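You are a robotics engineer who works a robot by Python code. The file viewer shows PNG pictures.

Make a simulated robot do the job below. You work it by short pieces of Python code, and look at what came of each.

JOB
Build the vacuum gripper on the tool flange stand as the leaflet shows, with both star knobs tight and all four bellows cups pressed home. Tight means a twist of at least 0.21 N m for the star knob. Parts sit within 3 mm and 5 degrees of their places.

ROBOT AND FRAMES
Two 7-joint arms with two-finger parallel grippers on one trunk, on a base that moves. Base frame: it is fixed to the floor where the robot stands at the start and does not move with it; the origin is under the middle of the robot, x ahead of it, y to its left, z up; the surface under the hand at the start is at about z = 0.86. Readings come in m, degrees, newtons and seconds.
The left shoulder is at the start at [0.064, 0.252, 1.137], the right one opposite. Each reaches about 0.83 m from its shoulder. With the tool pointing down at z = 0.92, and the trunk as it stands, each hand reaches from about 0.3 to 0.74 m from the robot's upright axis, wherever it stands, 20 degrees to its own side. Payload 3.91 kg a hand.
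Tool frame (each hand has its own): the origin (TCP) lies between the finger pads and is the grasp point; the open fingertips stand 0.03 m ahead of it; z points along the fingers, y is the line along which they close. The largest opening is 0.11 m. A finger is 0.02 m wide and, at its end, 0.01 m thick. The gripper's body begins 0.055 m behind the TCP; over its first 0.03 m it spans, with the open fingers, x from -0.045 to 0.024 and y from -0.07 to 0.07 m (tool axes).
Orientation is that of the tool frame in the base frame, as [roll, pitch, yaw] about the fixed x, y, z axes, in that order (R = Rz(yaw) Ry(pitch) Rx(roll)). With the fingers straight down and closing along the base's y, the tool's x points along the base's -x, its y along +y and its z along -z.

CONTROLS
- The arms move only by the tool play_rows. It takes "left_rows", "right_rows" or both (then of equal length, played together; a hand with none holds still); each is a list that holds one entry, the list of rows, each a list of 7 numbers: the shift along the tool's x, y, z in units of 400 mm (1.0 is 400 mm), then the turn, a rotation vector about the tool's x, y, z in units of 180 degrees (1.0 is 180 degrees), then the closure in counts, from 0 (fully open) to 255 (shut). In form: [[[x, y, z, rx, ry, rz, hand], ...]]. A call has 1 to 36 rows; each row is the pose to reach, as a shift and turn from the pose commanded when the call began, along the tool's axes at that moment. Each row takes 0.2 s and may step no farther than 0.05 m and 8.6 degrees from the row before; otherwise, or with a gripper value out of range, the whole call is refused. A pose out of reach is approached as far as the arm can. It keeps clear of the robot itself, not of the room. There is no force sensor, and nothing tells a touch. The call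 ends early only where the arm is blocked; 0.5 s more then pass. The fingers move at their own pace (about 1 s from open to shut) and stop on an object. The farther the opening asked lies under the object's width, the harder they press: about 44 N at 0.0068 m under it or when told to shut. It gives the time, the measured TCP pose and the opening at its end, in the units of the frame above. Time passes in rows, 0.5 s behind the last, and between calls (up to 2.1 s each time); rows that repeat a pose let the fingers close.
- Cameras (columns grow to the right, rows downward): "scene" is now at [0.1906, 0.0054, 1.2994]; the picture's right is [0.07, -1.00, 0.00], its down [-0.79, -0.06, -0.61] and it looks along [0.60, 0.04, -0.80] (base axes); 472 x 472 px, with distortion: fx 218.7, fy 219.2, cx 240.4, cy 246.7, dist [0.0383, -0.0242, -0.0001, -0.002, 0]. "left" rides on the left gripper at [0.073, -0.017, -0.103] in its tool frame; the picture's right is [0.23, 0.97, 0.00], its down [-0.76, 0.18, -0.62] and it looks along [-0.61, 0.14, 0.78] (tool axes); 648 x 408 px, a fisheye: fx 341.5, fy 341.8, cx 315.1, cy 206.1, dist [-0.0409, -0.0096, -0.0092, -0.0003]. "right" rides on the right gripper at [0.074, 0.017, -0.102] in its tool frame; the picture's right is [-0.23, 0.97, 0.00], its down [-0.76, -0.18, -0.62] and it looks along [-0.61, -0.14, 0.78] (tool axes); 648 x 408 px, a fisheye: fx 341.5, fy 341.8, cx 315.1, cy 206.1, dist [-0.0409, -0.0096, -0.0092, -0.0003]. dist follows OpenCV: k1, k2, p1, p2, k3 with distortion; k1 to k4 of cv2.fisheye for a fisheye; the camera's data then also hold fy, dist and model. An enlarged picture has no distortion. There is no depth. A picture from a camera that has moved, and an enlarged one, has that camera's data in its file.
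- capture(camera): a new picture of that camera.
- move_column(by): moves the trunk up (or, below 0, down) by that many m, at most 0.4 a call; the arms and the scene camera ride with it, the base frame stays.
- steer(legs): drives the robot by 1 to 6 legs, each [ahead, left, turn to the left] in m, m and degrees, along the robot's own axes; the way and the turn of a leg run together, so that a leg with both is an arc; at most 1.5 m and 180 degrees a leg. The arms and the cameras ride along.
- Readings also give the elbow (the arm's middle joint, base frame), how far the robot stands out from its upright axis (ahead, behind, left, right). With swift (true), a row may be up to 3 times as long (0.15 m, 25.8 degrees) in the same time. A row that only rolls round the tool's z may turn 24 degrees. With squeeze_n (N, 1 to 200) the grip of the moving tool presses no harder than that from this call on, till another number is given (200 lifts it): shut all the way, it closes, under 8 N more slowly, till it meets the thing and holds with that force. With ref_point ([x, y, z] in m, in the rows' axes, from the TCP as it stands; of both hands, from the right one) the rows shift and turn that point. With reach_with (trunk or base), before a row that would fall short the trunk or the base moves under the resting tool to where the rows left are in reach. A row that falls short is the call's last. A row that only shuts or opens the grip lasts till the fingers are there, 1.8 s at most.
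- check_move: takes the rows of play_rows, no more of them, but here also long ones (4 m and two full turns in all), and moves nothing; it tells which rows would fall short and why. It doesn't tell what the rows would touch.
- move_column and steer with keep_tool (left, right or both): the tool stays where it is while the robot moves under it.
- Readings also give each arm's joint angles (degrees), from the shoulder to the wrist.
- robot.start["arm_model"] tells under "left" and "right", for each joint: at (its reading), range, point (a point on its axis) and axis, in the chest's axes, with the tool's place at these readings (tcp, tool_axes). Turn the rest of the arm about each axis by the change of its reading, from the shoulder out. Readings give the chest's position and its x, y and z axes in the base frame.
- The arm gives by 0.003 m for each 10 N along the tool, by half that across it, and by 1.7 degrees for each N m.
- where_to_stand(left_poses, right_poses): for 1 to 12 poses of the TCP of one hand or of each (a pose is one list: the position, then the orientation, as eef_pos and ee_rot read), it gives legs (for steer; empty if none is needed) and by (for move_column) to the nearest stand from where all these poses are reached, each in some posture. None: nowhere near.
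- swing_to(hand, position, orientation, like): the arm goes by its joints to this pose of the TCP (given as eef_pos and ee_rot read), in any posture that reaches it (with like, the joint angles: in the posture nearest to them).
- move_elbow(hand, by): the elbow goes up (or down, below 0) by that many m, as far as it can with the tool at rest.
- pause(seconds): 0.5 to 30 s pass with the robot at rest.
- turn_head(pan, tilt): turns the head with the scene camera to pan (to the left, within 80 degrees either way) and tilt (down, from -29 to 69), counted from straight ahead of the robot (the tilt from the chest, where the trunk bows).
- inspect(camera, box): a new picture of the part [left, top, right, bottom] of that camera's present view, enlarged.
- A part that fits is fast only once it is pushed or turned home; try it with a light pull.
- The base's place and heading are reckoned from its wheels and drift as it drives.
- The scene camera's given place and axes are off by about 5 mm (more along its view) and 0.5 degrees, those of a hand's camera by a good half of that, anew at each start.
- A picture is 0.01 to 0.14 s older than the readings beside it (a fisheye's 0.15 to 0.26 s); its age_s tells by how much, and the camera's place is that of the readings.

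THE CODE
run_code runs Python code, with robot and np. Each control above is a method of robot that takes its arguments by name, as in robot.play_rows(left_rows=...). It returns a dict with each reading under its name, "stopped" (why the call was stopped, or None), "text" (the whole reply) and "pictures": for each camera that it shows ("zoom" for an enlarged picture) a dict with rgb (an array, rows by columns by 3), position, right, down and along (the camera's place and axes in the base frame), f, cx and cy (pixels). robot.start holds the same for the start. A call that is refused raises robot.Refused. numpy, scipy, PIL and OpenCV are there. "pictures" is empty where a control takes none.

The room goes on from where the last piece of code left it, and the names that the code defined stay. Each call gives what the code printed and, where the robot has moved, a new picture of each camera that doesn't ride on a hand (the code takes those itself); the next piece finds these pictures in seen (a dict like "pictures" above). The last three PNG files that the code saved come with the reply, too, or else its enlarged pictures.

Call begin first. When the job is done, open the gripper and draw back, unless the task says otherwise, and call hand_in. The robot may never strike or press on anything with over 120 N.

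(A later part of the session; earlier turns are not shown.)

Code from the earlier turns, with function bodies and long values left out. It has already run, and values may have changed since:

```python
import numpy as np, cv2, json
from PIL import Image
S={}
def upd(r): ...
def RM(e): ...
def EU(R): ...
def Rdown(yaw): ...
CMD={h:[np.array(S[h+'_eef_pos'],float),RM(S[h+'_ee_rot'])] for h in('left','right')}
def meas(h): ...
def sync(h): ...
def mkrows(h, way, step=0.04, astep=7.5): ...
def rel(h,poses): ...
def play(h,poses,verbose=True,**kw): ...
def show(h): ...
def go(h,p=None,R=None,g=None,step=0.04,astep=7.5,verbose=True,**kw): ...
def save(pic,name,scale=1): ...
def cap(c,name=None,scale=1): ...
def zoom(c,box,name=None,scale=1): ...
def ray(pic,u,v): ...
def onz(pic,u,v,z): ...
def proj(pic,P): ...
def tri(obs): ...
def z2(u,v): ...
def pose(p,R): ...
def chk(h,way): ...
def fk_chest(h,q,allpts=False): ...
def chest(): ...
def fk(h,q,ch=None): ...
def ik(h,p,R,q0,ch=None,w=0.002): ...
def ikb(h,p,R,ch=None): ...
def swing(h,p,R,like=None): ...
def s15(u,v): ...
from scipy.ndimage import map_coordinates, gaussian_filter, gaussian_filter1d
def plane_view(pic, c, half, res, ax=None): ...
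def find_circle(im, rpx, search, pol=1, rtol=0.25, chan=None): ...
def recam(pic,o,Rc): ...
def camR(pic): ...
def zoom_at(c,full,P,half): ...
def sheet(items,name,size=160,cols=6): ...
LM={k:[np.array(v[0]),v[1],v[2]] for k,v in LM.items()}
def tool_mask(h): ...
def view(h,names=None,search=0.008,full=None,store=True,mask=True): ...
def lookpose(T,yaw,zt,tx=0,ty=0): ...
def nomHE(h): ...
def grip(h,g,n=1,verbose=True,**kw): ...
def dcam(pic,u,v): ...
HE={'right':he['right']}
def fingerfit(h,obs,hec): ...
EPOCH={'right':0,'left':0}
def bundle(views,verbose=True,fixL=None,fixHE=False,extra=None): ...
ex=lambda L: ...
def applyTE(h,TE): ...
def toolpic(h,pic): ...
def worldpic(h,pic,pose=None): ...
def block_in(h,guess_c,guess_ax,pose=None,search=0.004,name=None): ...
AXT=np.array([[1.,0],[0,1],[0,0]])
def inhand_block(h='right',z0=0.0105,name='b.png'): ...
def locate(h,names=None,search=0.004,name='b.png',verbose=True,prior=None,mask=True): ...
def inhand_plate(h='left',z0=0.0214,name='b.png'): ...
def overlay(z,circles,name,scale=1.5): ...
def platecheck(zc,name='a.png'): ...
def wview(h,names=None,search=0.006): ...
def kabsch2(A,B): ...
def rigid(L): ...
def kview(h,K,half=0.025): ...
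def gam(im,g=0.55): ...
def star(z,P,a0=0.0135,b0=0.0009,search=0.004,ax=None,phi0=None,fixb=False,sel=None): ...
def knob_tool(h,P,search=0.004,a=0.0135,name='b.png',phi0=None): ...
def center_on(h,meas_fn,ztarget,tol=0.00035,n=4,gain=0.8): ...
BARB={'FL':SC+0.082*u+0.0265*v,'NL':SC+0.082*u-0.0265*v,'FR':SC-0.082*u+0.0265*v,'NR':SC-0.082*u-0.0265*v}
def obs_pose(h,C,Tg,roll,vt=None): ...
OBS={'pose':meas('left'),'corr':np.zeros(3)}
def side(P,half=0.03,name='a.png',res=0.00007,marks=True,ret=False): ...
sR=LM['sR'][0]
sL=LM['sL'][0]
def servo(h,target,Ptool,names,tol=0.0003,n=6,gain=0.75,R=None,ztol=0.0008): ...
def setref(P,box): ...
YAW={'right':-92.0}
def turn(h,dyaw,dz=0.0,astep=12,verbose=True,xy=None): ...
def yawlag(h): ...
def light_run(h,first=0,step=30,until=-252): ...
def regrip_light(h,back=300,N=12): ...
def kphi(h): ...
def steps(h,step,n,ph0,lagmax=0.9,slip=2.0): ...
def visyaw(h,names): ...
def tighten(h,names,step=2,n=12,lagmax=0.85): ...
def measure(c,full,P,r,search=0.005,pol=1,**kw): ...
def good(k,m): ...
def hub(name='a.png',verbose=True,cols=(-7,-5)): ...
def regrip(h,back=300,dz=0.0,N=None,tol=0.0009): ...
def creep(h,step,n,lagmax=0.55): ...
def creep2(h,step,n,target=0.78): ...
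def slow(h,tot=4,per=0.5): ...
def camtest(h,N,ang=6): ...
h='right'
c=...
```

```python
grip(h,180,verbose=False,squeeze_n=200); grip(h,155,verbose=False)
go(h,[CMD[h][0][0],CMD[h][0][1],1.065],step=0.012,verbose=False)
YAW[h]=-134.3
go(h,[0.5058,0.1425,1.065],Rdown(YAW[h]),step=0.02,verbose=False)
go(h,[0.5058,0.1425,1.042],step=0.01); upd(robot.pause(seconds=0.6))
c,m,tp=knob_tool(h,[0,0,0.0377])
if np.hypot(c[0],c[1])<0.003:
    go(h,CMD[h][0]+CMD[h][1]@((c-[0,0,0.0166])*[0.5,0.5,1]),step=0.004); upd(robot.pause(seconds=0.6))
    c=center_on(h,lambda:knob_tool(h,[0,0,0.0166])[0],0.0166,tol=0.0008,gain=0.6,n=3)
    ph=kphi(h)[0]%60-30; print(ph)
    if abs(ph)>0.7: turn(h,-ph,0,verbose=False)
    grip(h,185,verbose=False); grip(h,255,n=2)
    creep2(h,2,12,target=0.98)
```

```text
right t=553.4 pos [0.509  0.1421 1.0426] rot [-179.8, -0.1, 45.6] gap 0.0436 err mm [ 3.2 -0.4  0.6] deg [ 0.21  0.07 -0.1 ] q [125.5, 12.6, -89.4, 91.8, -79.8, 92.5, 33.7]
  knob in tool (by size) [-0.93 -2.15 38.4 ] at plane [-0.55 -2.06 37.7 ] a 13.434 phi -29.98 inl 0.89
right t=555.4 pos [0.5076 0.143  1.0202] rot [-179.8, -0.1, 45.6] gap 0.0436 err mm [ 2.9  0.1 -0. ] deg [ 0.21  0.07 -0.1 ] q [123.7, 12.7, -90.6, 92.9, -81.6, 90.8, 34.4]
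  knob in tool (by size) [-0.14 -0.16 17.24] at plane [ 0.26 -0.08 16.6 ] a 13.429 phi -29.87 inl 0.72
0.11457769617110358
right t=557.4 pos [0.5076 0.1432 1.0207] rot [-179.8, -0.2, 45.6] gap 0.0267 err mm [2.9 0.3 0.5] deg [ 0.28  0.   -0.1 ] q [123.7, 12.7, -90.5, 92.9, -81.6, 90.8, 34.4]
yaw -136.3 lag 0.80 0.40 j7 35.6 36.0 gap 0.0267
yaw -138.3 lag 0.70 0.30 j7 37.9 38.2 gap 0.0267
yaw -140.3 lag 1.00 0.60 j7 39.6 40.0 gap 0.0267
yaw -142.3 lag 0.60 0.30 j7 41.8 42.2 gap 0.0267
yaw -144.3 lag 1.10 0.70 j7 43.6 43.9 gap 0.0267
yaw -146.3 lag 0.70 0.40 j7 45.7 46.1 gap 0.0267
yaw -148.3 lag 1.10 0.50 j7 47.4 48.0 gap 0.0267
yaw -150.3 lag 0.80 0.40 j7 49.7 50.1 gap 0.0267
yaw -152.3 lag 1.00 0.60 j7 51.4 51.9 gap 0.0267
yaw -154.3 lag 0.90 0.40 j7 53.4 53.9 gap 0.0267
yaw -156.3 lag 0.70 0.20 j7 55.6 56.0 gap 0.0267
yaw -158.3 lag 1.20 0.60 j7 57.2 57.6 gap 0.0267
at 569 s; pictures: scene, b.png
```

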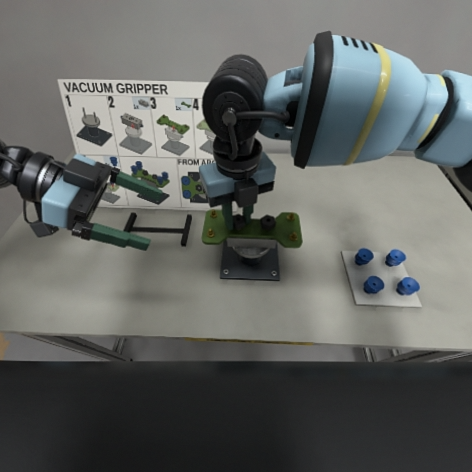

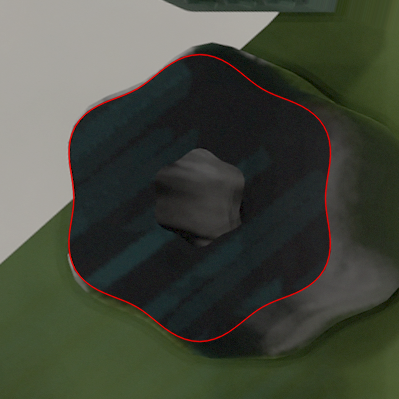

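```python
grip(h,180,verbose=False); grip(h,155,verbose=False)
go(h,[CMD[h][0][0],CMD[h][0][1],1.075],step=0.012)
grip(h,60,verbose=False)
LM['kL']=[np.array([sL[0],sL[1],1.0043]),0.0135,'star']
for k in('sL','sR'): LM.pop(k)
for k,P in BARB.items(): LM['t'+k]=[np.array([P[0]+0.0007,P[1],0.9983]),0.0022,0]
EPOCH['right']+=0; NV=[]
NAMES=['kL','kR','b_nl','b_nr','b_fl','b_fr','tFL','tNL','tFR','tNR']
def wview(h,names=None,search=0.003):
    upd(robot.pause(seconds=0.6)); pp=((CMD[h][0]+meas(h)[0])/2,meas(h)[1]); V=view(h,names,search,full=lambda raw:worldpic(h,raw,pp),store=False); V['ep']=EPOCH[h]; NV.append(V); return V
for p,yaw in [([0.52,0.11,1.09],-180),([0.505,0.145,1.075],-92),([0.49,0.11,1.09],0),([0.505,0.075,1.075],62)]:
    go(h,p,Rdown(yaw)); V=wview(h,NAMES)
YAW[h]=62.
sheet([('%d %s %.1f %.2f'%(i,k,m['r']*1e3,m['inl']),m['vis']) for i,V in enumerate(NV) for k,m in V['obs'].items()],'a.png',130,8)
```

```text
right t=571.5 pos [0.5063 0.1417 1.0757] rot [-179.9, -0.2, 21.8] gap 0.0428 err mm [ 1.6 -1.2  0.7] deg [ 0.17 -0.15  0.1 ] q [128.5, 12.3, -88.4, 90.6, -76.7, 94.1, 57.2]
right t=573.2 pos [0.5232 0.1082 1.0885] rot [-179.8, -0.1, 0.1] gap 0.0836 err mm [ 3.2 -1.8 -1.5] deg [ 0.2 -0.1  0.1] q [130.4, 16.5, -89.1, 90.1, -75.2, 95.0, 74.1]
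right t=576.7 pos [0.5059 0.1465 1.0758] rot [180.0, 0.2, 88.2] gap 0.0836 err mm [0.9 1.5 0.8] deg [-0.2   0.01  0.2 ] q [125.0, 11.2, -84.2, 89.9, -79.9, 97.8, -8.4]
right t=580.2 pos [0.4912 0.1088 1.0901] rot [180.0, 0.2, 180.0] gap 0.0836 err mm [ 1.2 -1.2  0.1] deg [ 0.  -0.2 -0. ] q [126.0, 17.7, -81.4, 97.4, -78.2, 100.3, -98.6]
right t=583.2 pos [0.5067 0.0765 1.0769] rot [-179.8, 0.0, -118.0] gap 0.0836 err mm [1.7 1.5 1.9] deg [-0.09 -0.18 -0.  ] q [124.3, 22.5, -81.8, 98.5, -80.0, 100.2, -164.5]
at 584 s; pictures: scene, a.png
```

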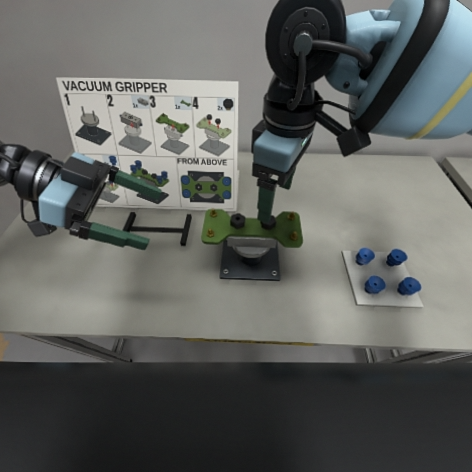

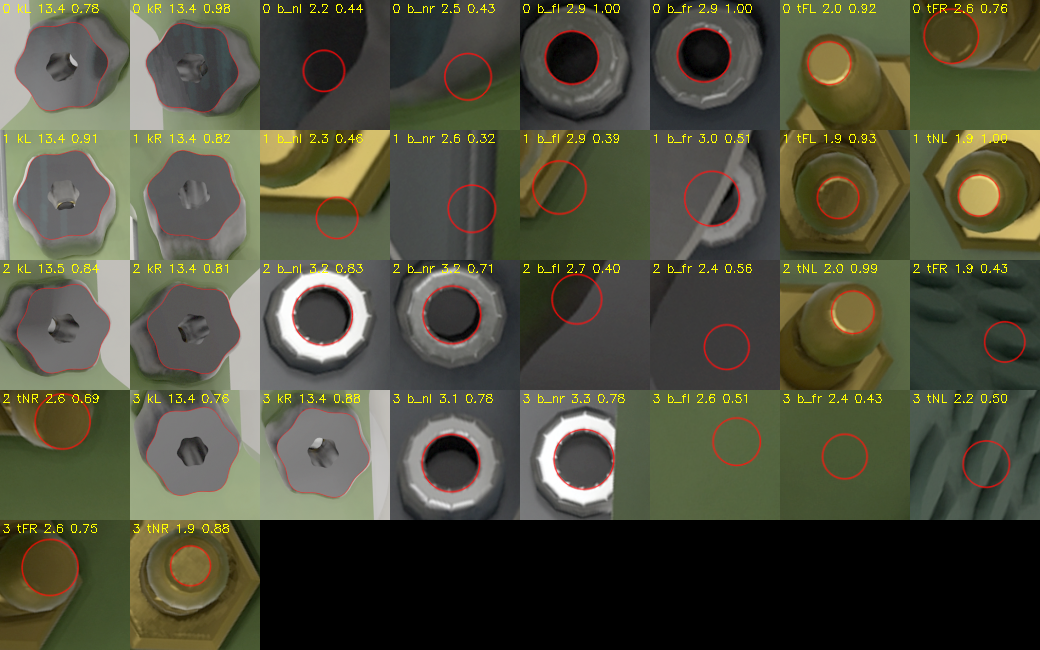

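```python
for k in BARB: LM['t'+k][1]=0.00195
def good(k,m): return m['inl']>(0.62 if k[0] in 'bk' else 0.72) and abs(m['r']/LM[k][1]-1)<{'k':0.03,'t':0.1}.get(k[0],0.14)
n0=len(NV)
for p,yaw in [([0.495,0.04,1.07],0),([0.505,0.08,1.08],-92),([0.48,0.04,1.07],-180)]:
    go(h,p,Rdown(yaw)); V=wview(h,NAMES)
YAW[h]=-180.
sheet([('%d %s %.1f %.2f'%(i,k,m['r']*1e3,m['inl']),m['vis']) for i,V in enumerate(NV) if i>=n0 for k,m in V['obs'].items()],'a.png',130,8)
def rect(L):
    a,b,c,d=[L['t'+k] for k in('FL','NL','FR','NR')]
    return np.r_[(a-b-c+d)/0.00005,(a[2]-b[2])/0.0001,(a[2]-c[2])/0.0001,(a-b)@(a-c)/0.16/0.00005,(L['kL'][:2]-sL[:2])/0.0003,(L['kR'][:2]-sR[:2])/0.0003]
he,L,T3,TE=bundle(NV,fixHE=True,fixL=['b_nl','b_nr','b_fl','b_fr'],extra=rect)
```

```text
right t=586.1 pos [0.4958 0.0404 1.07  ] rot [-179.9, 0.3, 179.8] gap 0.0836 err mm [0.8 0.4 0. ] deg [-0.1 -0.3 -0.2] q [126.8, 29.3, -84.9, 104.8, -77.9, 97.6, -103.2]
right t=589.7 pos [0.5052 0.0803 1.0801] rot [-179.8, 0.3, 88.0] gap 0.0836 err mm [0.2 0.3 0.1] deg [-0.29  0.21 -0.  ] q [131.4, 22.1, -91.0, 97.7, -74.1, 93.3, -12.2]
right t=593.1 pos [0.4805 0.0398 1.0697] rot [179.9, -0.2, 0.1] gap 0.0836 err mm [ 0.5 -0.2 -0.3] deg [-0.1 -0.2  0.1] q [139.6, 29.7, -100.4, 107.9, -69.4, 85.7, 75.4]
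right HE t [ 0.0762  0.016  -0.1034] d [0. 0. 0.] [0. 0. 0.] sd [2.5 2.5 2.5] [0.3 0.3 0.3] finger [ 0.0259 -0.0272 30.2841  0.7344  9.6378]
b_nl [0.4616 0.1697 0.8739] 2
b_fl [0.5536 0.1664 0.8742] 2
b_fr [0.5495 0.0544 0.8741] 2
b_nr [0.4575 0.0578 0.874 ] 3
kR [0.5045 0.0822 1.0041] 7
kL [0.5067 0.1421 1.004 ] 7
tFL [0.5357 0.1928 0.9985] 2
tNL [0.4838 0.1951 0.9985] 3
tFR [0.5286 0.031  0.9985] 2
tNR [0.4767 0.0333 0.9985] 2
rms 0.030669610365963242 []
cmd offset ('right', 3) [ 1.0353 -0.3283  0.247 ] [-0.0916 -0.0795  0.0245]
r vis-meas [-0.3   0.2   1.4  -0.11 -0.02 -0.09]  vis-cmd [ 2.   -0.9  -0.3   0.19 -0.14  0.28]
r vis-meas [-0.   -0.8  -0.6   0.08 -0.03 -0.09]  vis-cmd [-0.1   0.9  -0.1  -0.03  0.06  0.09]
r vis-meas [-0.2  -0.6   0.1   0.01  0.01  0.03]  vis-cmd [-0.1  -1.3  -0.2  -0.   -0.01 -0.09]
r vis-meas [-0.5  -0.3  -0.2  -0.01  0.04 -0.11]  vis-cmd [ 0.1   1.3   1.6  -0.02 -0.05 -0.13]
r vis-meas [-0.   -0.3   0.5   0.06  0.07  0.04]  vis-cmd [-0.3   0.4   0.2   0.05 -0.05 -0.09]
r vis-meas [ 0.6  -0.2  -0.7   0.12 -0.03 -0.06]  vis-cmd [-0.4   0.2  -0.9  -0.08  0.26  0.11]
r vis-meas [ 0.   -1.    0.6  -0.08 -0.03 -0.05]  vis-cmd [-0.5  -0.7   0.   -0.08 -0.05 -0.08]
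at 594 s; pictures: scene, a.png
```

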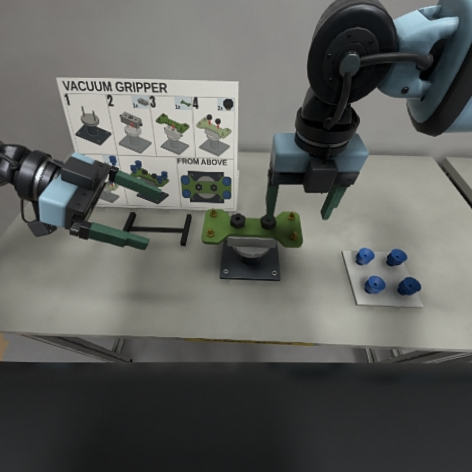

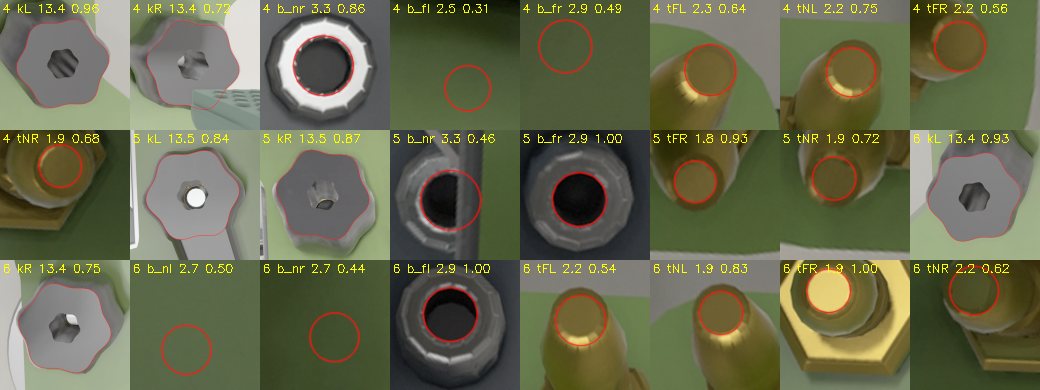

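```python
for k in L: LM[k][0]=L[k].copy()
applyTE('right',TE)
go(h,[0.47,-0.09,1.05],Rdown(-92))
go(h,[0.47,-0.12,0.98],Rdown(-92),step=0.02); upd(robot.pause(seconds=0.7))
CU=['c1','c2','c3','c4']
p,R,V=locate(h,CU,name=None); pa_=worldpic(h,V['pic'],(p,R))
lips={}
for k in CU:
    m=measure(h,pa_,LM[k][0]+[0,0,0.008],0.0185,0.006,0,rtol=0.15); lips[k]=m
    o=pa_['position']; d=m['P']-o; s=((LM[k][0]-o)[:2]@d[:2])/(d[:2]@d[:2]); print(k,'lip',o+s*d,'r',m['r']*s,m['inl'])
sheet([(k,m['vis']) for k,m in lips.items()],'b.png',240,4)
P=LM['c2'][0]-[0,0,0.012]; z=zoom_at(h,pa_,P,0.03); Image.fromarray(gam(z['rgb'],0.7)).save('a.png')
pl=worldpic('left',cap('left'),(OBS['pose'][0]+OBS['corr'],OBS['pose'][1])); sv=side(LM['c3'][0]-[0,0,0.012],name='c.png')
```

```text
right t=596.5 pos [ 0.4702 -0.0882  1.0487] rot [179.8, 0.0, 88.0] gap 0.0836 err mm [ 0.2  1.8 -1.3] deg [-0.01 -0.2  -0.  ] q [129.8, 52.2, -93.5, 117.9, -78.0, 93.0, -22.4]
right t=597.9 pos [ 0.4707 -0.1206  0.9795] rot [179.8, 0.0, 87.9] gap 0.0836 err mm [ 0.7 -0.6 -0.5] deg [-0.01 -0.2  -0.1 ] q [122.1, 57.6, -97.0, 119.6, -87.0, 87.4, -26.2]
 vis [ 0.4706 -0.1213  0.9794] vis-cmd mm [ 0.59 -1.28 -0.58] deg [-0.03 -0.22 -0.21] sd [0.18 0.14 0.24] ['c1', 'c2', 'c3', 'c4'] maxres 0.9
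c1 lip [ 0.4918 -0.1519  0.9028] r 0.01693216837741209 0.875
c2 lip [ 0.4892 -0.2242  0.9026] r 0.016985224369470905 0.8611111111111112
c3 lip [ 0.4199 -0.1493  0.9027] r 0.01695527952333187 0.7638888888888888
c4 lip [ 0.4171 -0.2213  0.9027] r 0.016938440625957583 0.9722222222222222
at 599 s; pictures: scene, b.png, a.png, c.png
```

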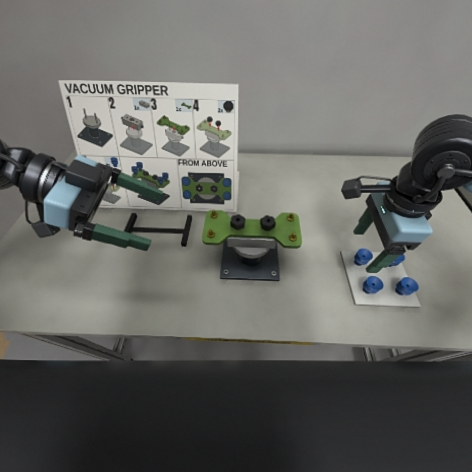

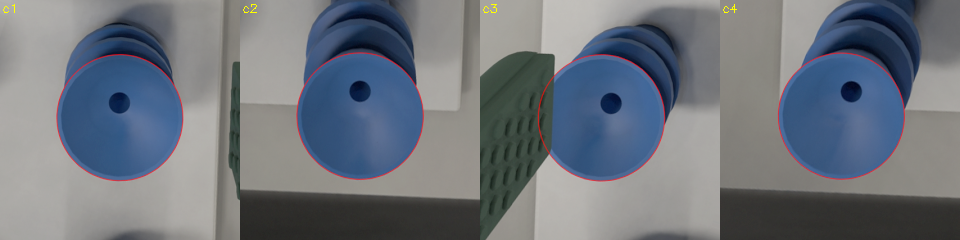

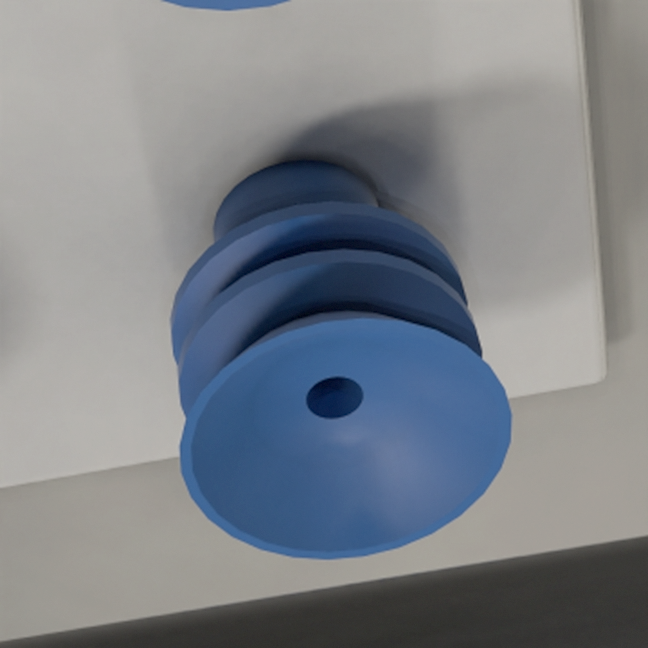

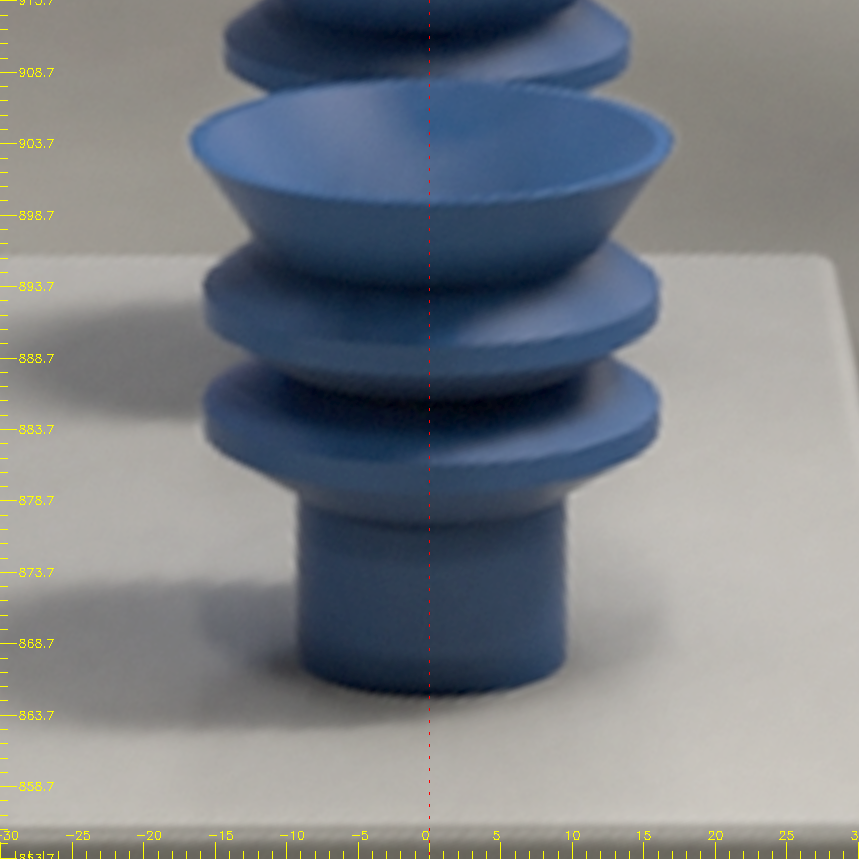

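```python
Rc_=Rdown(-2.5); RL=0.01695
def cup_tool(h,zl,search=0.004,name='b.png'):
    tp=toolpic(h,cap(h)); t=HE[h][0]
    ml=measure(h,tp,np.array([0,0,zl]),RL,search,0,ax=AXT,rtol=0.08); c=t+(ml['P']-t)*RL/ml['r']
    mh=measure(h,tp,c+[0,0,0.0069],0.00295,0.003,1,ax=AXT)
    if name: sheet([('%.2f %.2f'%(m['r']*1e3,m['inl']),m['vis']) for m in(ml,mh)],name,300,2)
    print('  cup lip in tool',np.round(c*1e3,2),'inl %.2f'%ml['inl'],'hole-lip',np.round((mh['P']-c)*1e3,2),'inl %.2f'%mh['inl'])
    return c,ml,mh,tp
def pick_cup(k,h='right'):
    P=LM[k][0]
    go(h,[P[0],P[1],0.99],Rc_,g=140,step=0.03,verbose=False)
    go(h,[P[0],P[1],0.945],Rc_,step=0.012); upd(robot.pause(seconds=0.7))
    c,ml,mh,tp=cup_tool(h,0.0423); save(tp,'a.png',1.5)
    if ml['inl']<0.6 or mh['inl']<0.8 or np.hypot(c[0],c[1])>0.004: print('cup not where expected'); return None
    go(h,CMD[h][0]+Rc_@((c-[0,0,0.0075])*[0.7,0.7,1]),Rc_,step=0.005); upd(robot.pause(seconds=0.7))
    c=center_on(h,lambda:cup_tool(h,0.0075)[0],0.0075,tol=0.0007,gain=0.6,n=4)
    if np.hypot(c[0],c[1])>0.002: print('off centre'); return None
    grip(h,168,verbose=False); grip(h,255,n=2); cup_tool(h,0.0075)
    go(h,CMD[h][0]+[0,0,0.012],step=0.003,verbose=False); go(h,CMD[h][0]+[0,0,0.04],step=0.01); upd(robot.pause(seconds=0.6))
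    c,ml,mh,tp=cup_tool(h,0.0075); save(tp,'a.png',1.5); return c,mh['P']
go(h,[0.44,-0.14,1.0],Rdown(-45))
CH=pick_cup('c3')
```

```text
right t=600.3 pos [ 0.4403 -0.1398  0.9998] rot [179.8, 0.0, 135.1] gap 0.0836 err mm [ 0.3  0.2 -0.2] deg [ 0.14 -0.14  0.1 ] q [123.7, 63.6, -94.7, 125.7, -84.8, 90.4, -73.1]
right t=603.2 pos [ 0.4191 -0.1499  0.9438] rot [179.7, 0.1, 177.6] gap 0.0498 err mm [-0.7 -0.6 -1.2] deg [ 0.3  -0.11  0.1 ] q [117.5, 67.5, -98.4, 129.8, -92.8, 84.7, -115.3]
  cup lip in tool [-0.74  1.32 42.1 ] inl 0.68 hole-lip [-0.01  0.02  6.9 ] inl 1.00
right t=605.6 pos [ 0.4205 -0.1472  0.9095] rot [179.7, 0.1, 177.6] gap 0.0498 err mm [ 0.1  1.2 -0.9] deg [ 0.3  -0.11  0.1 ] q [113.0, 66.5, -100.3, 128.7, -97.8, 81.0, -114.8]
  cup lip in tool [-0.01 -0.35  6.75] inl 0.67 hole-lip [0.03 0.01 6.9 ] inl 1.00
right t=607.7 pos [ 0.4205 -0.1473  0.9099] rot [179.7, 0.2, 177.6] gap 0.0309 err mm [ 0.1  1.1 -0.5] deg [ 0.29 -0.21  0.1 ] q [113.0, 66.6, -100.3, 128.7, -97.8, 81.1, -114.8]
  cup lip in tool [-3.74 -0.6  11.26] inl 0.65 hole-lip [ 0.93 -0.1   6.9 ] inl 1.00
right t=610.2 pos [ 0.4213 -0.1472  0.9623] rot [179.8, -0.2, 177.5] gap 0.0308 err mm [ 0.9  1.2 -0.1] deg [ 0.21  0.19 -0.  ] q [123.0, 66.9, -99.3, 129.7, -88.6, 86.4, -115.1]
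  cup lip in tool [-3.67 -0.67 11.14] inl 0.56 hole-lip [ 0.94 -0.    6.9 ] inl 1.00
at 611 s; pictures: scene, b.png, a.png
```

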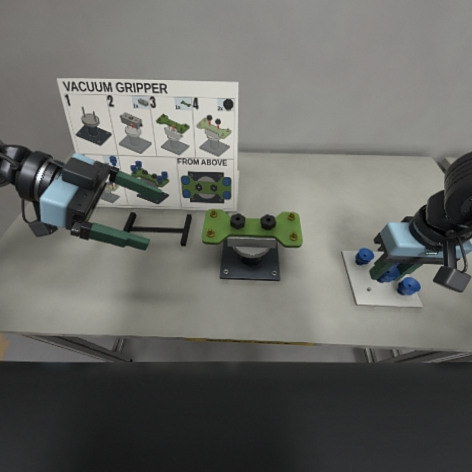

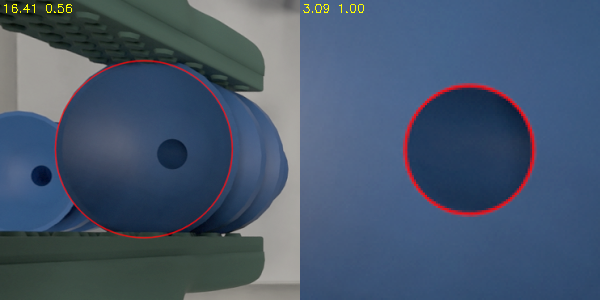

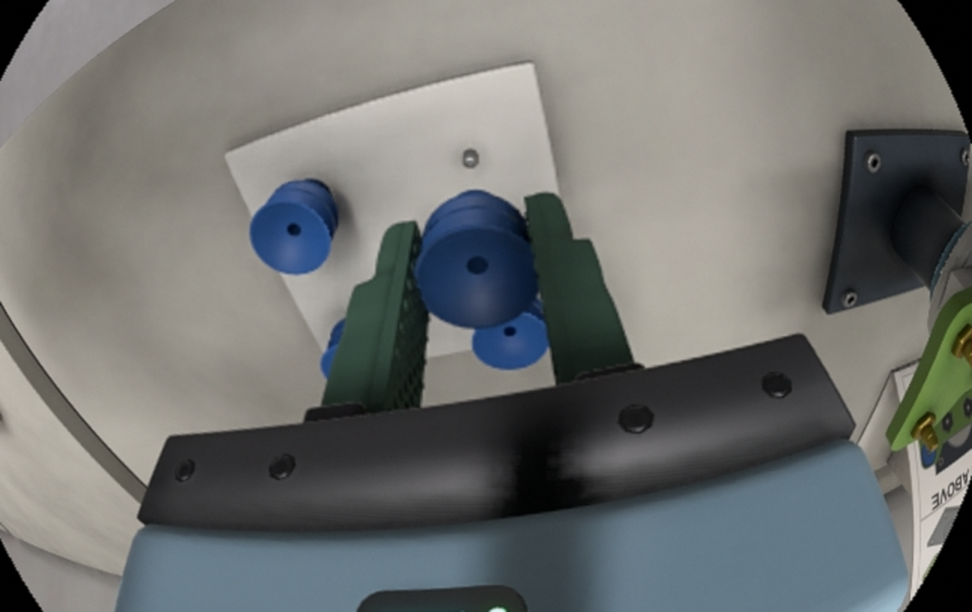

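```python
def cup_hole(h,zl):
    tp=toolpic(h,cap(h)); m=measure(h,tp,np.array([0,0,zl+0.0069]),0.00295,0.003,1,ax=AXT); print('  hole in tool',np.round(m['P']*1e3,2),'r %.3f inl %.2f'%(m['r']*1e3,m['inl'])); return m['P']
ZL=0.00675; ph_=cup_hole(h,ZL); CB=np.array([ph_[0],ph_[1],ZL+0.0362])
def over_barb(k,dz=0.006):
    B=LM['t'+k][0]
    go(h,[CMD[h][0][0],CMD[h][0][1],1.09],Rc_,step=0.025,verbose=False)
    go(h,[B[0],B[1],1.09],Rc_,step=0.025,verbose=False)
    go(h,B+[0,0,dz]-Rc_@CB,Rc_,step=0.008); upd(robot.pause(seconds=0.8))
over_barb('NR')
p,R,V=locate(h,['kR','kL','b_nr','b_nl','tNL','tFL'],mask=False); save(V['pic'],'c.png',1.5); print('neck-barb',(p+R@CB-LM['tNR'][0])*1e3)
sv=side(LM['tNR'][0]+[0,0,0.005])
```

```text
hole in tool [ 0.12 -0.07 13.65] r 2.979 inl 1.00
right t=616.0 pos [0.477  0.0357 1.0466] rot [179.8, -0.2, 177.5] gap 0.0308 err mm [ 0.2  2.3 -0.9] deg [ 0.21  0.19 -0.  ] q [125.0, 31.6, -88.8, 110.1, -79.1, 93.0, -98.7]
 vis [0.4768 0.0346 1.0474] vis-cmd mm [ 0.03  1.21 -0.04] deg [ 0.15  0.22 -0.01] sd [0.19 0.11 0.16] ['kR', 'kL', 'b_nr', 'b_nl'] maxres 0.9
neck-barb [-0.14    1.3194  5.9645]
at 617 s; pictures: scene, b.png, c.png, a.png
```

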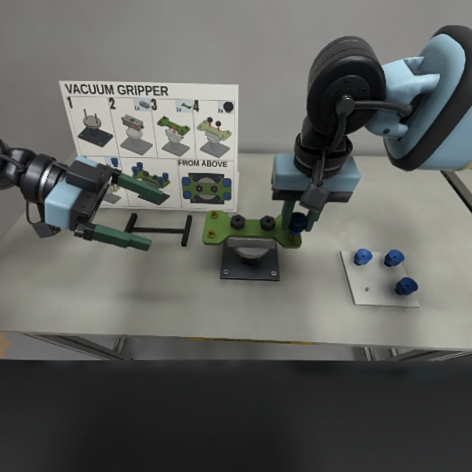

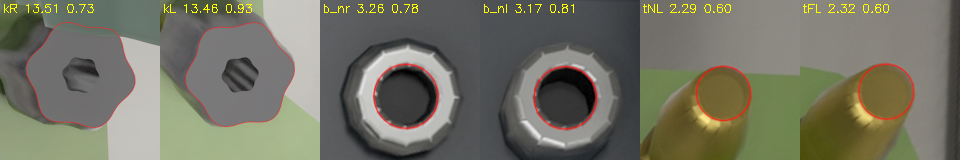

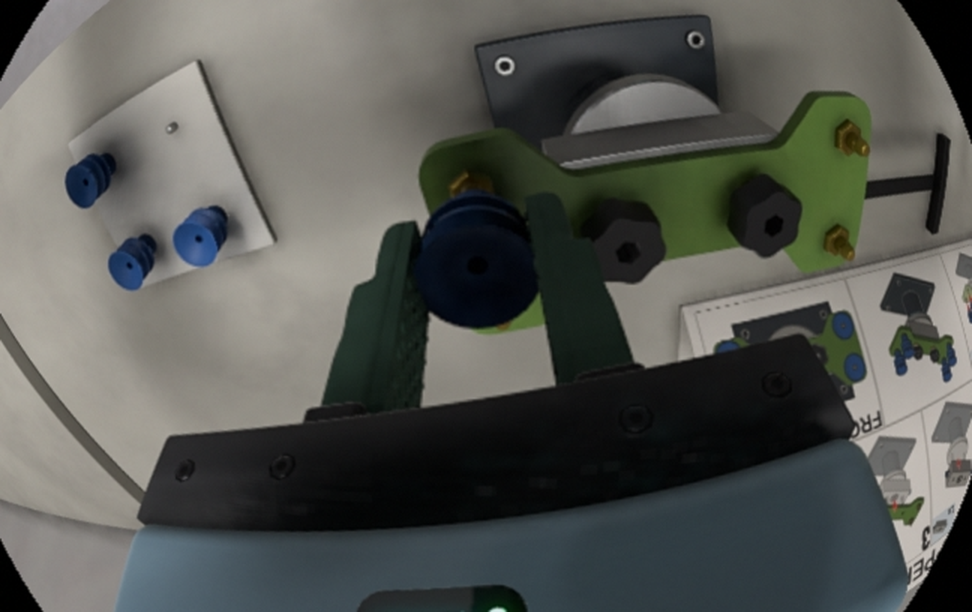

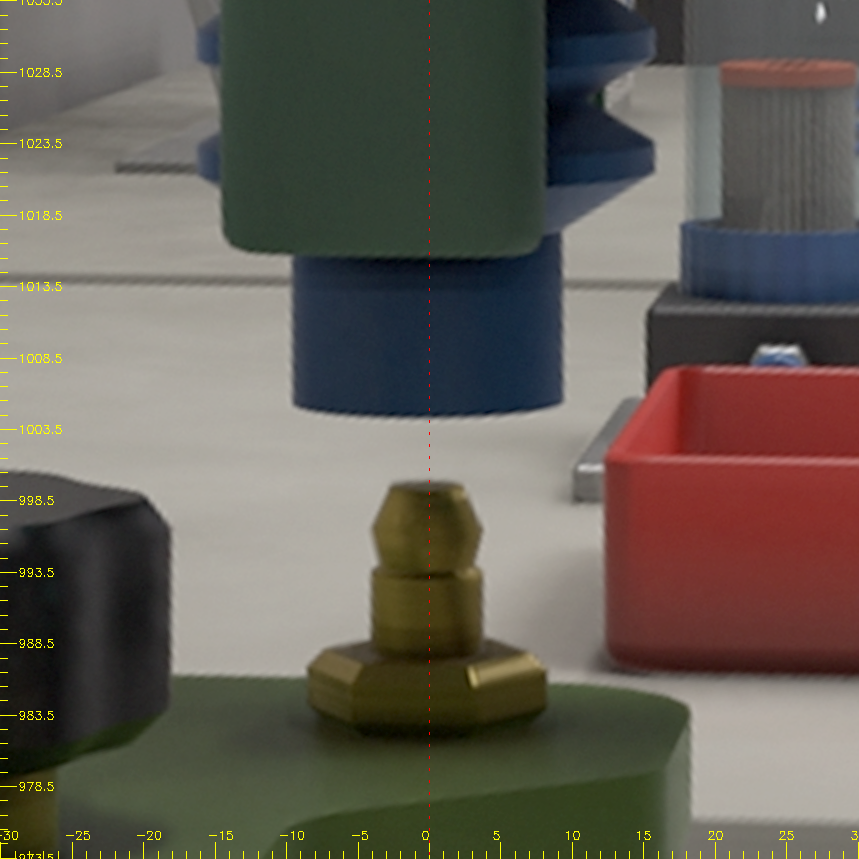

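```python
def barbref(k):
    # reference: barb's own picture (tip and axis) while the cup is still above it
    B=LM['t'+k][0]; sv=side(B+[0,0,0.005],name=None); im=sv['im'].astype(np.float32); n=sv['n']; res=sv['res']*1e3
    br=(im[...,0]-im[...,2])/(im.sum(2)+20)
    r0=int(n+13/res); row=gaussian_filter1d(br[r0-12:r0+12].mean(0),1.5); d=np.gradient(row); a=int(n-7/res); b=int(n+7/res)
    xl=a+np.argmax(d[a:n]); xr=n+np.argmin(d[n:b]); xc=(xl+xr)/2
    col=gaussian_filter1d(im[:,int(xc-15):int(xc+15)].mean(1),1.5,axis=0); d=np.linalg.norm(np.gradient(col,axis=0),axis=1); a=int(n+2.7/res); b=int(n+7.5/res); yt=a+np.argmax(d[a:b])
    el=(sv['pl']['position'][2]-B[2])/np.hypot(*(sv['pl']['position']-B)[:2]); yt+=2.3*el/res
    box=(int(xc-9/res),int(yt+14.5/res),int(xc+9/res),int(yt+21/res))
    OBS['ref']=(B+[0,0,0.005],box,cv2.cvtColor(sv['im'],cv2.COLOR_RGB2GRAY).astype(np.float32)[box[1]:box[3],box[0]:box[2]]); OBS['barb']=(xc,yt,el)
    print('  barb in side view: x %.1f tip y %.1f width %.2f'%(xc,yt,(xr-xl)*res))
def neck(name='a.png'):
    P,box,tpl=OBS['ref']; xc,yt,el=OBS['barb']; sv=side(P,name=name); im=sv['im'].astype(np.float32); res=sv['res']*1e3; n=sv['n']
    g=cv2.cvtColor(sv['im'],cv2.COLOR_RGB2GRAY).astype(np.float32); m=40; sub=g[box[1]-m:box[3]+m,box[0]-m:box[2]+m]
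    c=cv2.matchTemplate(sub,tpl,cv2.TM_CCOEFF_NORMED); j,i=np.unravel_index(np.argmax(c),c.shape); dx=i-m; dy=j-m
    bl=(im[...,2]-im[...,0])/(im.sum(2)+15); x=xc+dx
    pr=gaussian_filter1d(bl[:,int(x-3/res):int(x+3/res)].mean(1),1.5); d=np.gradient(pr); lo=int(yt+dy-10/res); hi=int(yt+dy+14.5/res); k=lo+np.argmin(d[lo:hi])
    hgt=-(k-dy-yt)*res+el*9.3
    row=gaussian_filter1d(bl[k-60:k-30].mean(0),1.5); d=np.gradient(row); a=int(x-13/res); b=int(x+13/res); xl=a+np.argmax(d[a:int(x-6/res)]); xr=int(x+6/res)+np.argmin(d[int(x+6/res):b])
    lat=((xl+xr)/2-x)*res; cmdh=(CMD['right'][0][2]-CB[2]-(P[2]-0.005))*1e3
    print('  neck over tip %.2f (cmd %.2f) lateral %.2f width %.1f ref %d %d q %.2f'%(hgt,cmdh,lat,(xr-xl)*res,dx,dy,c.max())); return hgt,cmdh,lat
barbref('NR'); neck()
LMS=['kR','kL','b_nr','b_nl']
go(h,CMD[h][0]+[0.0001,-0.001,-0.0035],step=0.002,verbose=False); upd(robot.pause(seconds=0.6))
p,R,e=servo(h,LM['tNR'][0]+[0,0,0.002],CB,LMS,tol=0.00045,gain=0.65,n=5); neck()
for dz in(0.002,0.002,0.002):
    go(h,CMD[h][0]+[0,0,-dz],step=0.001,verbose=False); upd(robot.pause(seconds=0.5)); hg,ch_,lat=neck()
cup_hole(h,ZL); show(h)
```

```text
barb in side view: x 426.5 tip y 485.4 width 7.49
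  neck over tip 6.16 (cmd 6.00) lateral 0.07 width 18.5 ref 0 0 q 1.00
  servo err mm [-0.05  0.23 -0.57] ['kR', 'kL', 'b_nr', 'b_nl'] tilt [-0.24  0.14]
  neck over tip 2.94 (cmd 2.50) lateral 0.03 width 18.5 ref 0 0 q 1.00
  neck over tip 0.49 (cmd 0.50) lateral 2.38 width 20.5 ref 0 0 q 1.00
  neck over tip -1.05 (cmd -1.50) lateral 2.27 width 20.4 ref 0 0 q 0.99
  neck over tip -3.01 (cmd -3.50) lateral 1.85 width 21.3 ref 1 -1 q 0.99
  hole in tool [ 0.1  -0.06 13.65] r 2.968 inl 1.00
right t=622.0 pos [0.4776 0.0328 1.0393] rot [179.5, -0.1, 177.5] gap 0.0308 err mm [0.7 0.4 1.3] deg [ 0.5   0.08 -0.  ] q [124.0, 32.3, -89.2, 110.9, -80.2, 92.2, -98.7]
at 622 s; pictures: scene, b.png, a.png
```

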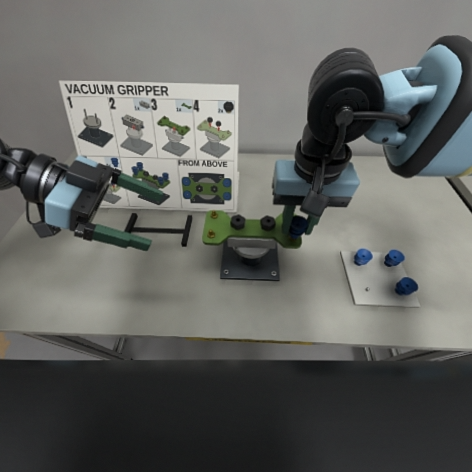

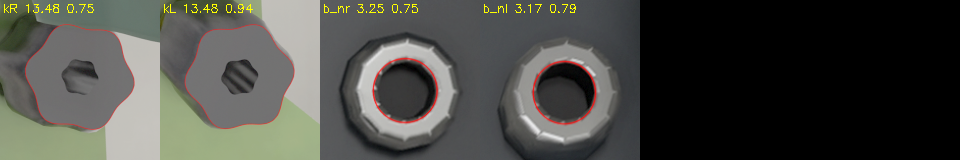

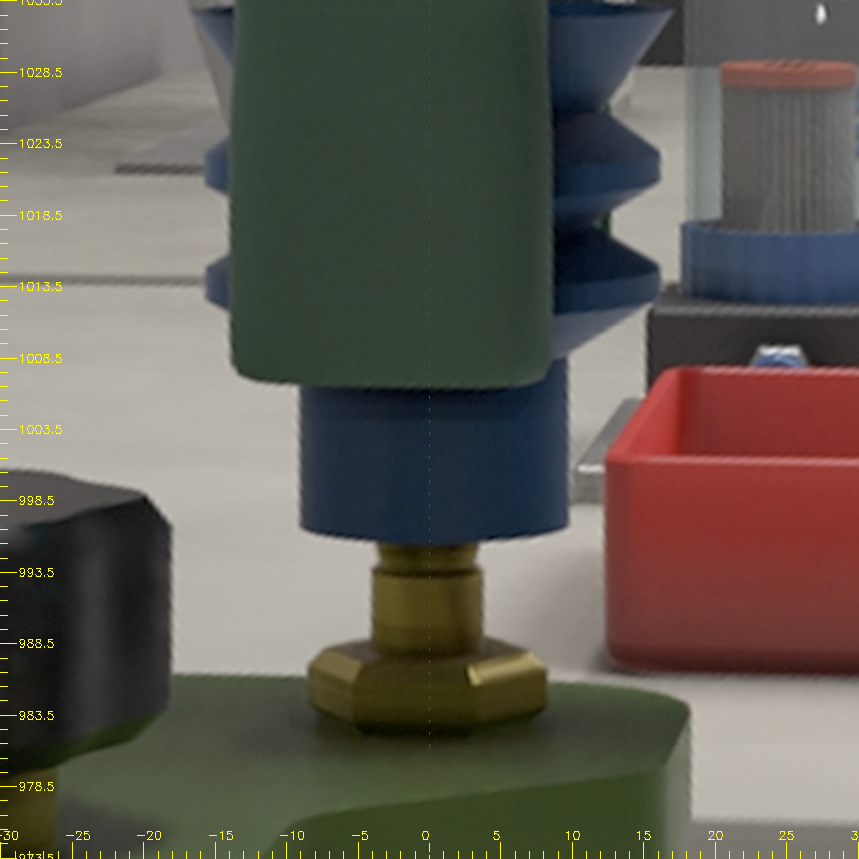

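```python
def press(n=12,dz=0.002,maxlag=9.0,depth=-11.0):
    last=None; still=0
    for i in range(n):
        r=go(h,CMD[h][0]+[0,0,-dz],step=0.001,verbose=False); upd(robot.pause(seconds=0.5)); hg,ch_,lat=neck(); ph=cup_hole(h,ZL)
        slip=(ph[0]-CB[0])*1e3/0.65
        if r['stopped'] or hg-ch_>maxlag or abs(slip)>3: break
        if hg<depth and hg-ch_>4: break
    show(h)
press()
```

```text
neck over tip -4.97 (cmd -5.50) lateral 1.75 width 21.5 ref 1 0 q 0.99
  hole in tool [ 0.1  -0.06 13.65] r 2.967 inl 1.00
  neck over tip -6.93 (cmd -7.50) lateral 1.78 width 21.6 ref 0 1 q 0.98
  hole in tool [ 0.1  -0.06 13.65] r 2.968 inl 1.00
  neck over tip -8.54 (cmd -9.50) lateral 1.75 width 21.6 ref 0 2 q 0.98
  hole in tool [ 0.1  -0.06 13.65] r 2.967 inl 1.00
  neck over tip -11.62 (cmd -11.50) lateral -0.03 width 18.5 ref 4 5 q 0.95
  hole in tool [ 0.09 -0.05 13.65] r 2.971 inl 1.00
  neck over tip -11.69 (cmd -13.50) lateral 1.75 width 21.9 ref -3 2 q 0.96
  hole in tool [ 0.09 -0.06 13.65] r 2.970 inl 1.00
  neck over tip -11.62 (cmd -15.50) lateral 1.85 width 22.0 ref -5 3 q 0.96
  hole in tool [ 0.09 -0.05 13.65] r 2.971 inl 1.00
  neck over tip -11.62 (cmd -17.50) lateral 0.00 width 18.4 ref -10 4 q 0.95
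  hole in tool [ 0.09 -0.07 13.65] r 2.971 inl 1.00
right t=630.3 pos [0.4777 0.0339 1.0294] rot [179.6, 0.1, 177.5] gap 0.0308 err mm [0.8 1.5 5.4] deg [ 0.4  -0.12  0.  ] q [128.0, 32.2, -94.0, 111.1, -78.6, 88.4, -99.1]
at 630 s; pictures: scene, a.png
```

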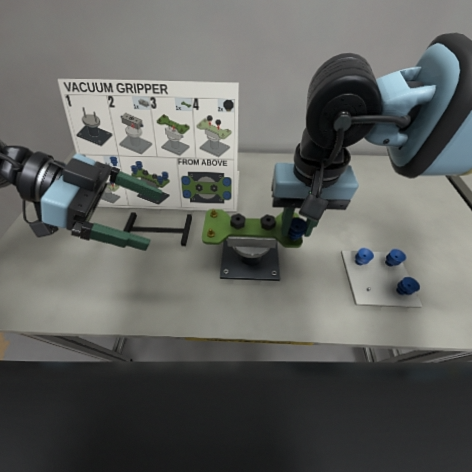

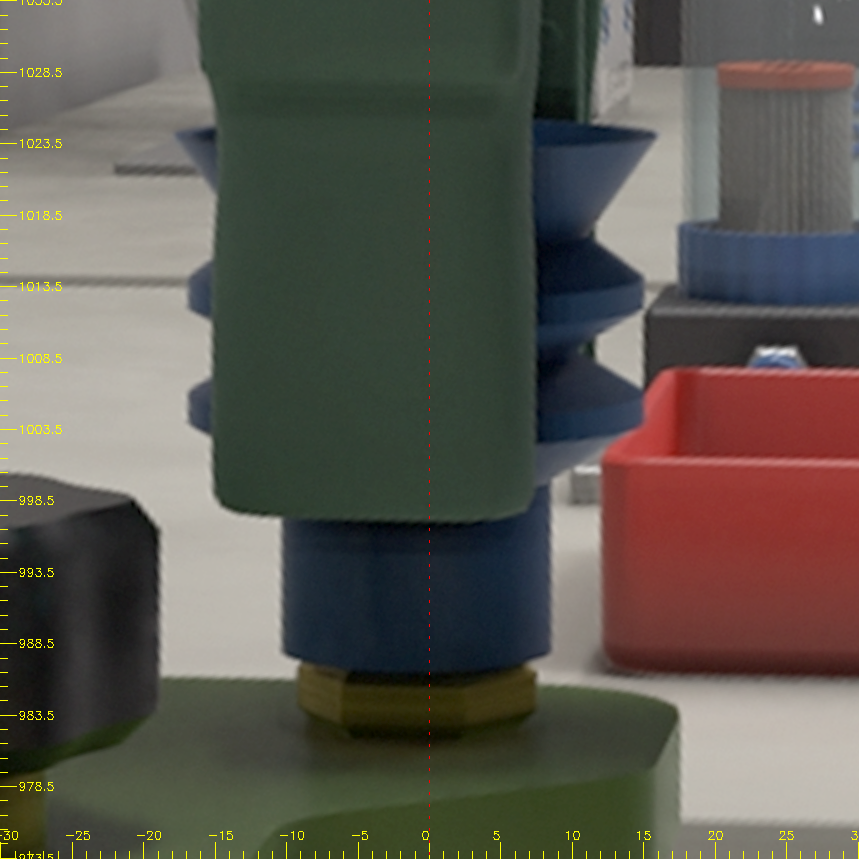

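```python
def setcmdh(k,hh):
    p=CMD[h][0].copy(); p[2]=LM['t'+k][0][2]+CB[2]+hh*1e-3; go(h,p,step=0.0015,verbose=False); upd(robot.pause(seconds=0.5))
for hh in(-11.6,-10.3,-9.3):
    setcmdh('NR',hh); hg,_,_=neck()
    if hg>-11.0: break
cup_hole(h,ZL); show(h)
```

```text
neck over tip -11.62 (cmd -11.60) lateral 1.71 width 21.8 ref 0 8 q 0.95
  neck over tip -11.62 (cmd -10.30) lateral -0.03 width 18.5 ref 3 6 q 0.95
  neck over tip -11.62 (cmd -9.30) lateral -0.03 width 18.5 ref 4 4 q 0.95
  hole in tool [ 0.09 -0.05 13.65] r 2.970 inl 1.00
right t=633.5 pos [0.4779 0.0339 1.0295] rot [179.6, -0.1, 177.6] gap 0.0308 err mm [ 1.   1.5 -2.7] deg [0.4  0.08 0.1 ] q [128.0, 32.2, -93.9, 111.3, -78.5, 88.5, -99.1]
at 634 s; pictures: scene, a.png
```

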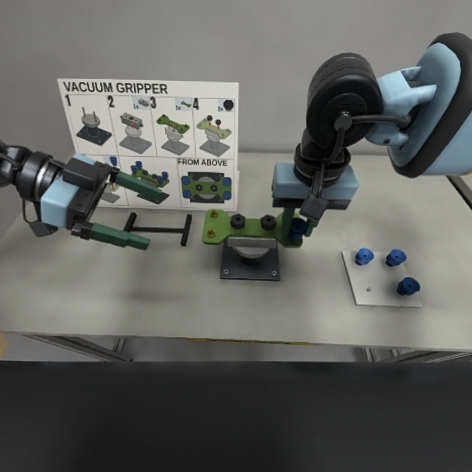

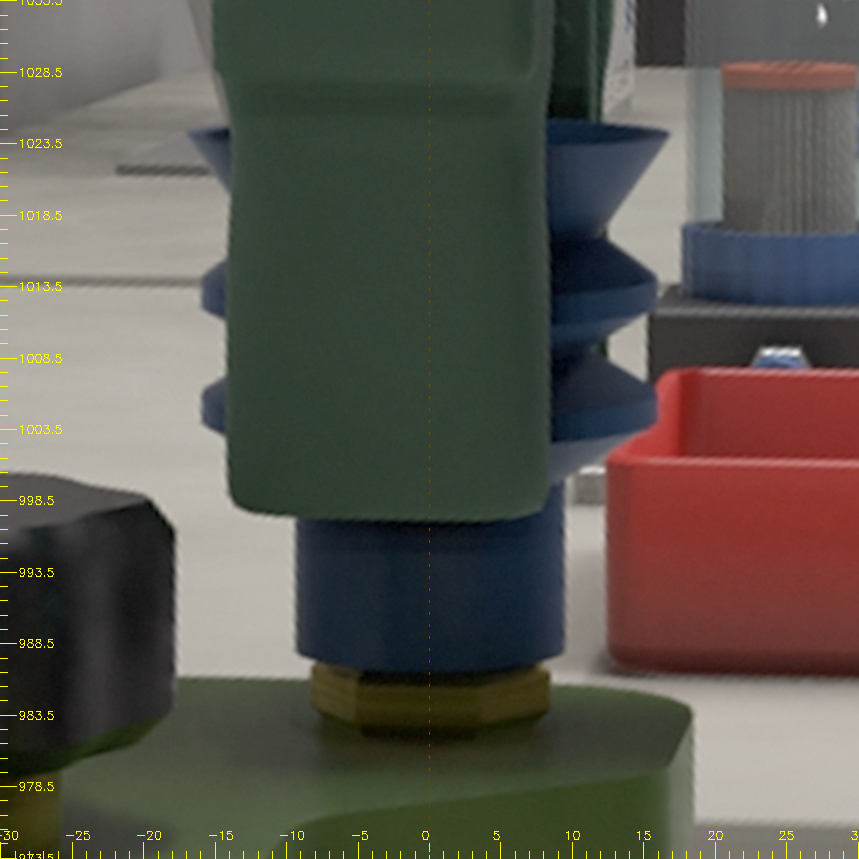

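```python
def release(k):
    setcmdh(k,-13.0); grip(h,170,verbose=False); grip(h,145,verbose=False); print(' gap',S[h+'_finger_gap'])
    go(h,CMD[h][0]+[0,0,0.035],step=0.008,verbose=False); go(h,[CMD[h][0][0],CMD[h][0][1],1.095],step=0.015); upd(robot.pause(seconds=0.5)); neck('c.png')
release('NR'); LM.pop('c3')
pO,RO=obs_pose('left',np.array([0.575,0.43,1.05]),np.array([0.525,0.08,1.0]),0); print(pO,chk('left',[(pO,RO)]))
go(h,[0.48,-0.12,1.095],step=0.03,verbose=False)
go('left',pO,RO,step=0.02); upd(robot.pause(seconds=0.7)); OBS['pose']=meas('left')
sv=side(LM['tFR'][0]+[0,0,0.005],name='c.png')
CH=pick_cup('c1')
```

```text
gap 0.0478
right t=638.4 pos [0.4767 0.0331 1.0957] rot [-179.9, 0.1, 177.6] gap 0.0478 err mm [-0.2  0.7  0.7] deg [-0.1 -0.1  0.1] q [131.9, 31.3, -89.5, 107.9, -72.8, 94.6, -100.2]
  neck over tip -11.97 (cmd 53.53) lateral 1.71 width 21.8 ref -2 -5 q 0.98
[0.5629 0.3056 1.0597] every row is in reach
left t=642.0 pos [0.5639 0.3065 1.0625] rot [-172.3, 58.5, 82.1] gap 0.1098 err mm [1.  0.9 2.8] deg [-0.08  0.11  0.07] q [114.8, 47.3, -90.9, 83.1, -32.1, 73.7, 104.3]
right t=645.1 pos [ 0.492  -0.1511  0.9449] rot [-179.8, 0.0, 177.5] gap 0.0499 err mm [ 0.1  0.8 -0.1] deg [-0.2   0.01 -0.  ] q [114.3, 59.4, -95.9, 113.8, -92.2, 84.9, -123.1]
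  cup lip in tool [-1.16  0.89 41.37] inl 0.68 hole-lip [-0.01  0.04  6.9 ] inl 1.00
right t=647.4 pos [ 0.4932 -0.1518  0.9103] rot [-179.8, 0.0, 177.5] gap 0.0499 err mm [ 0.5 -0.5 -0.8] deg [-0.2   0.01 -0.  ] q [110.6, 58.5, -97.2, 112.5, -95.6, 81.5, -123.0]
  cup lip in tool [ 0.52 -0.57  8.19] inl 0.76 hole-lip [0.03 0.03 6.9 ] inl 1.00
  cup lip in tool [0.55 0.54 7.27] inl 0.68 hole-lip [0.04 0.02 6.9 ] inl 1.00
  cup lip in tool [-0.49  0.6   8.29] inl 0.68 hole-lip [0.04 0.02 6.9 ] inl 1.00
  cup lip in tool [-0.46 -0.12  7.83] inl 0.74 hole-lip [0.04 0.02 6.9 ] inl 1.00
right t=652.8 pos [ 0.4911 -0.1504  0.9106] rot [-179.9, 0.0, 177.5] gap 0.0308 err mm [-1.3  0.5  0.2] deg [-0.1  0.  -0. ] q [110.5, 58.7, -97.2, 112.8, -95.7, 81.5, -123.0]
  cup lip in tool [-3.98 -0.72 11.92] inl 0.71 hole-lip [0.91 0.03 6.9 ] inl 1.00
right t=655.1 pos [ 0.4922 -0.1497  0.9622] rot [-179.9, 0.0, 177.5] gap 0.0307 err mm [-0.2  1.2 -0.2] deg [-0.1  0.  -0. ] q [115.9, 59.4, -95.2, 114.0, -90.5, 86.6, -122.9]
  cup lip in tool [-3.99 -0.72 11.93] inl 0.71 hole-lip [0.9  0.03 6.9 ] inl 1.00
at 656 s; pictures: scene, c.png, b.png, a.png
```

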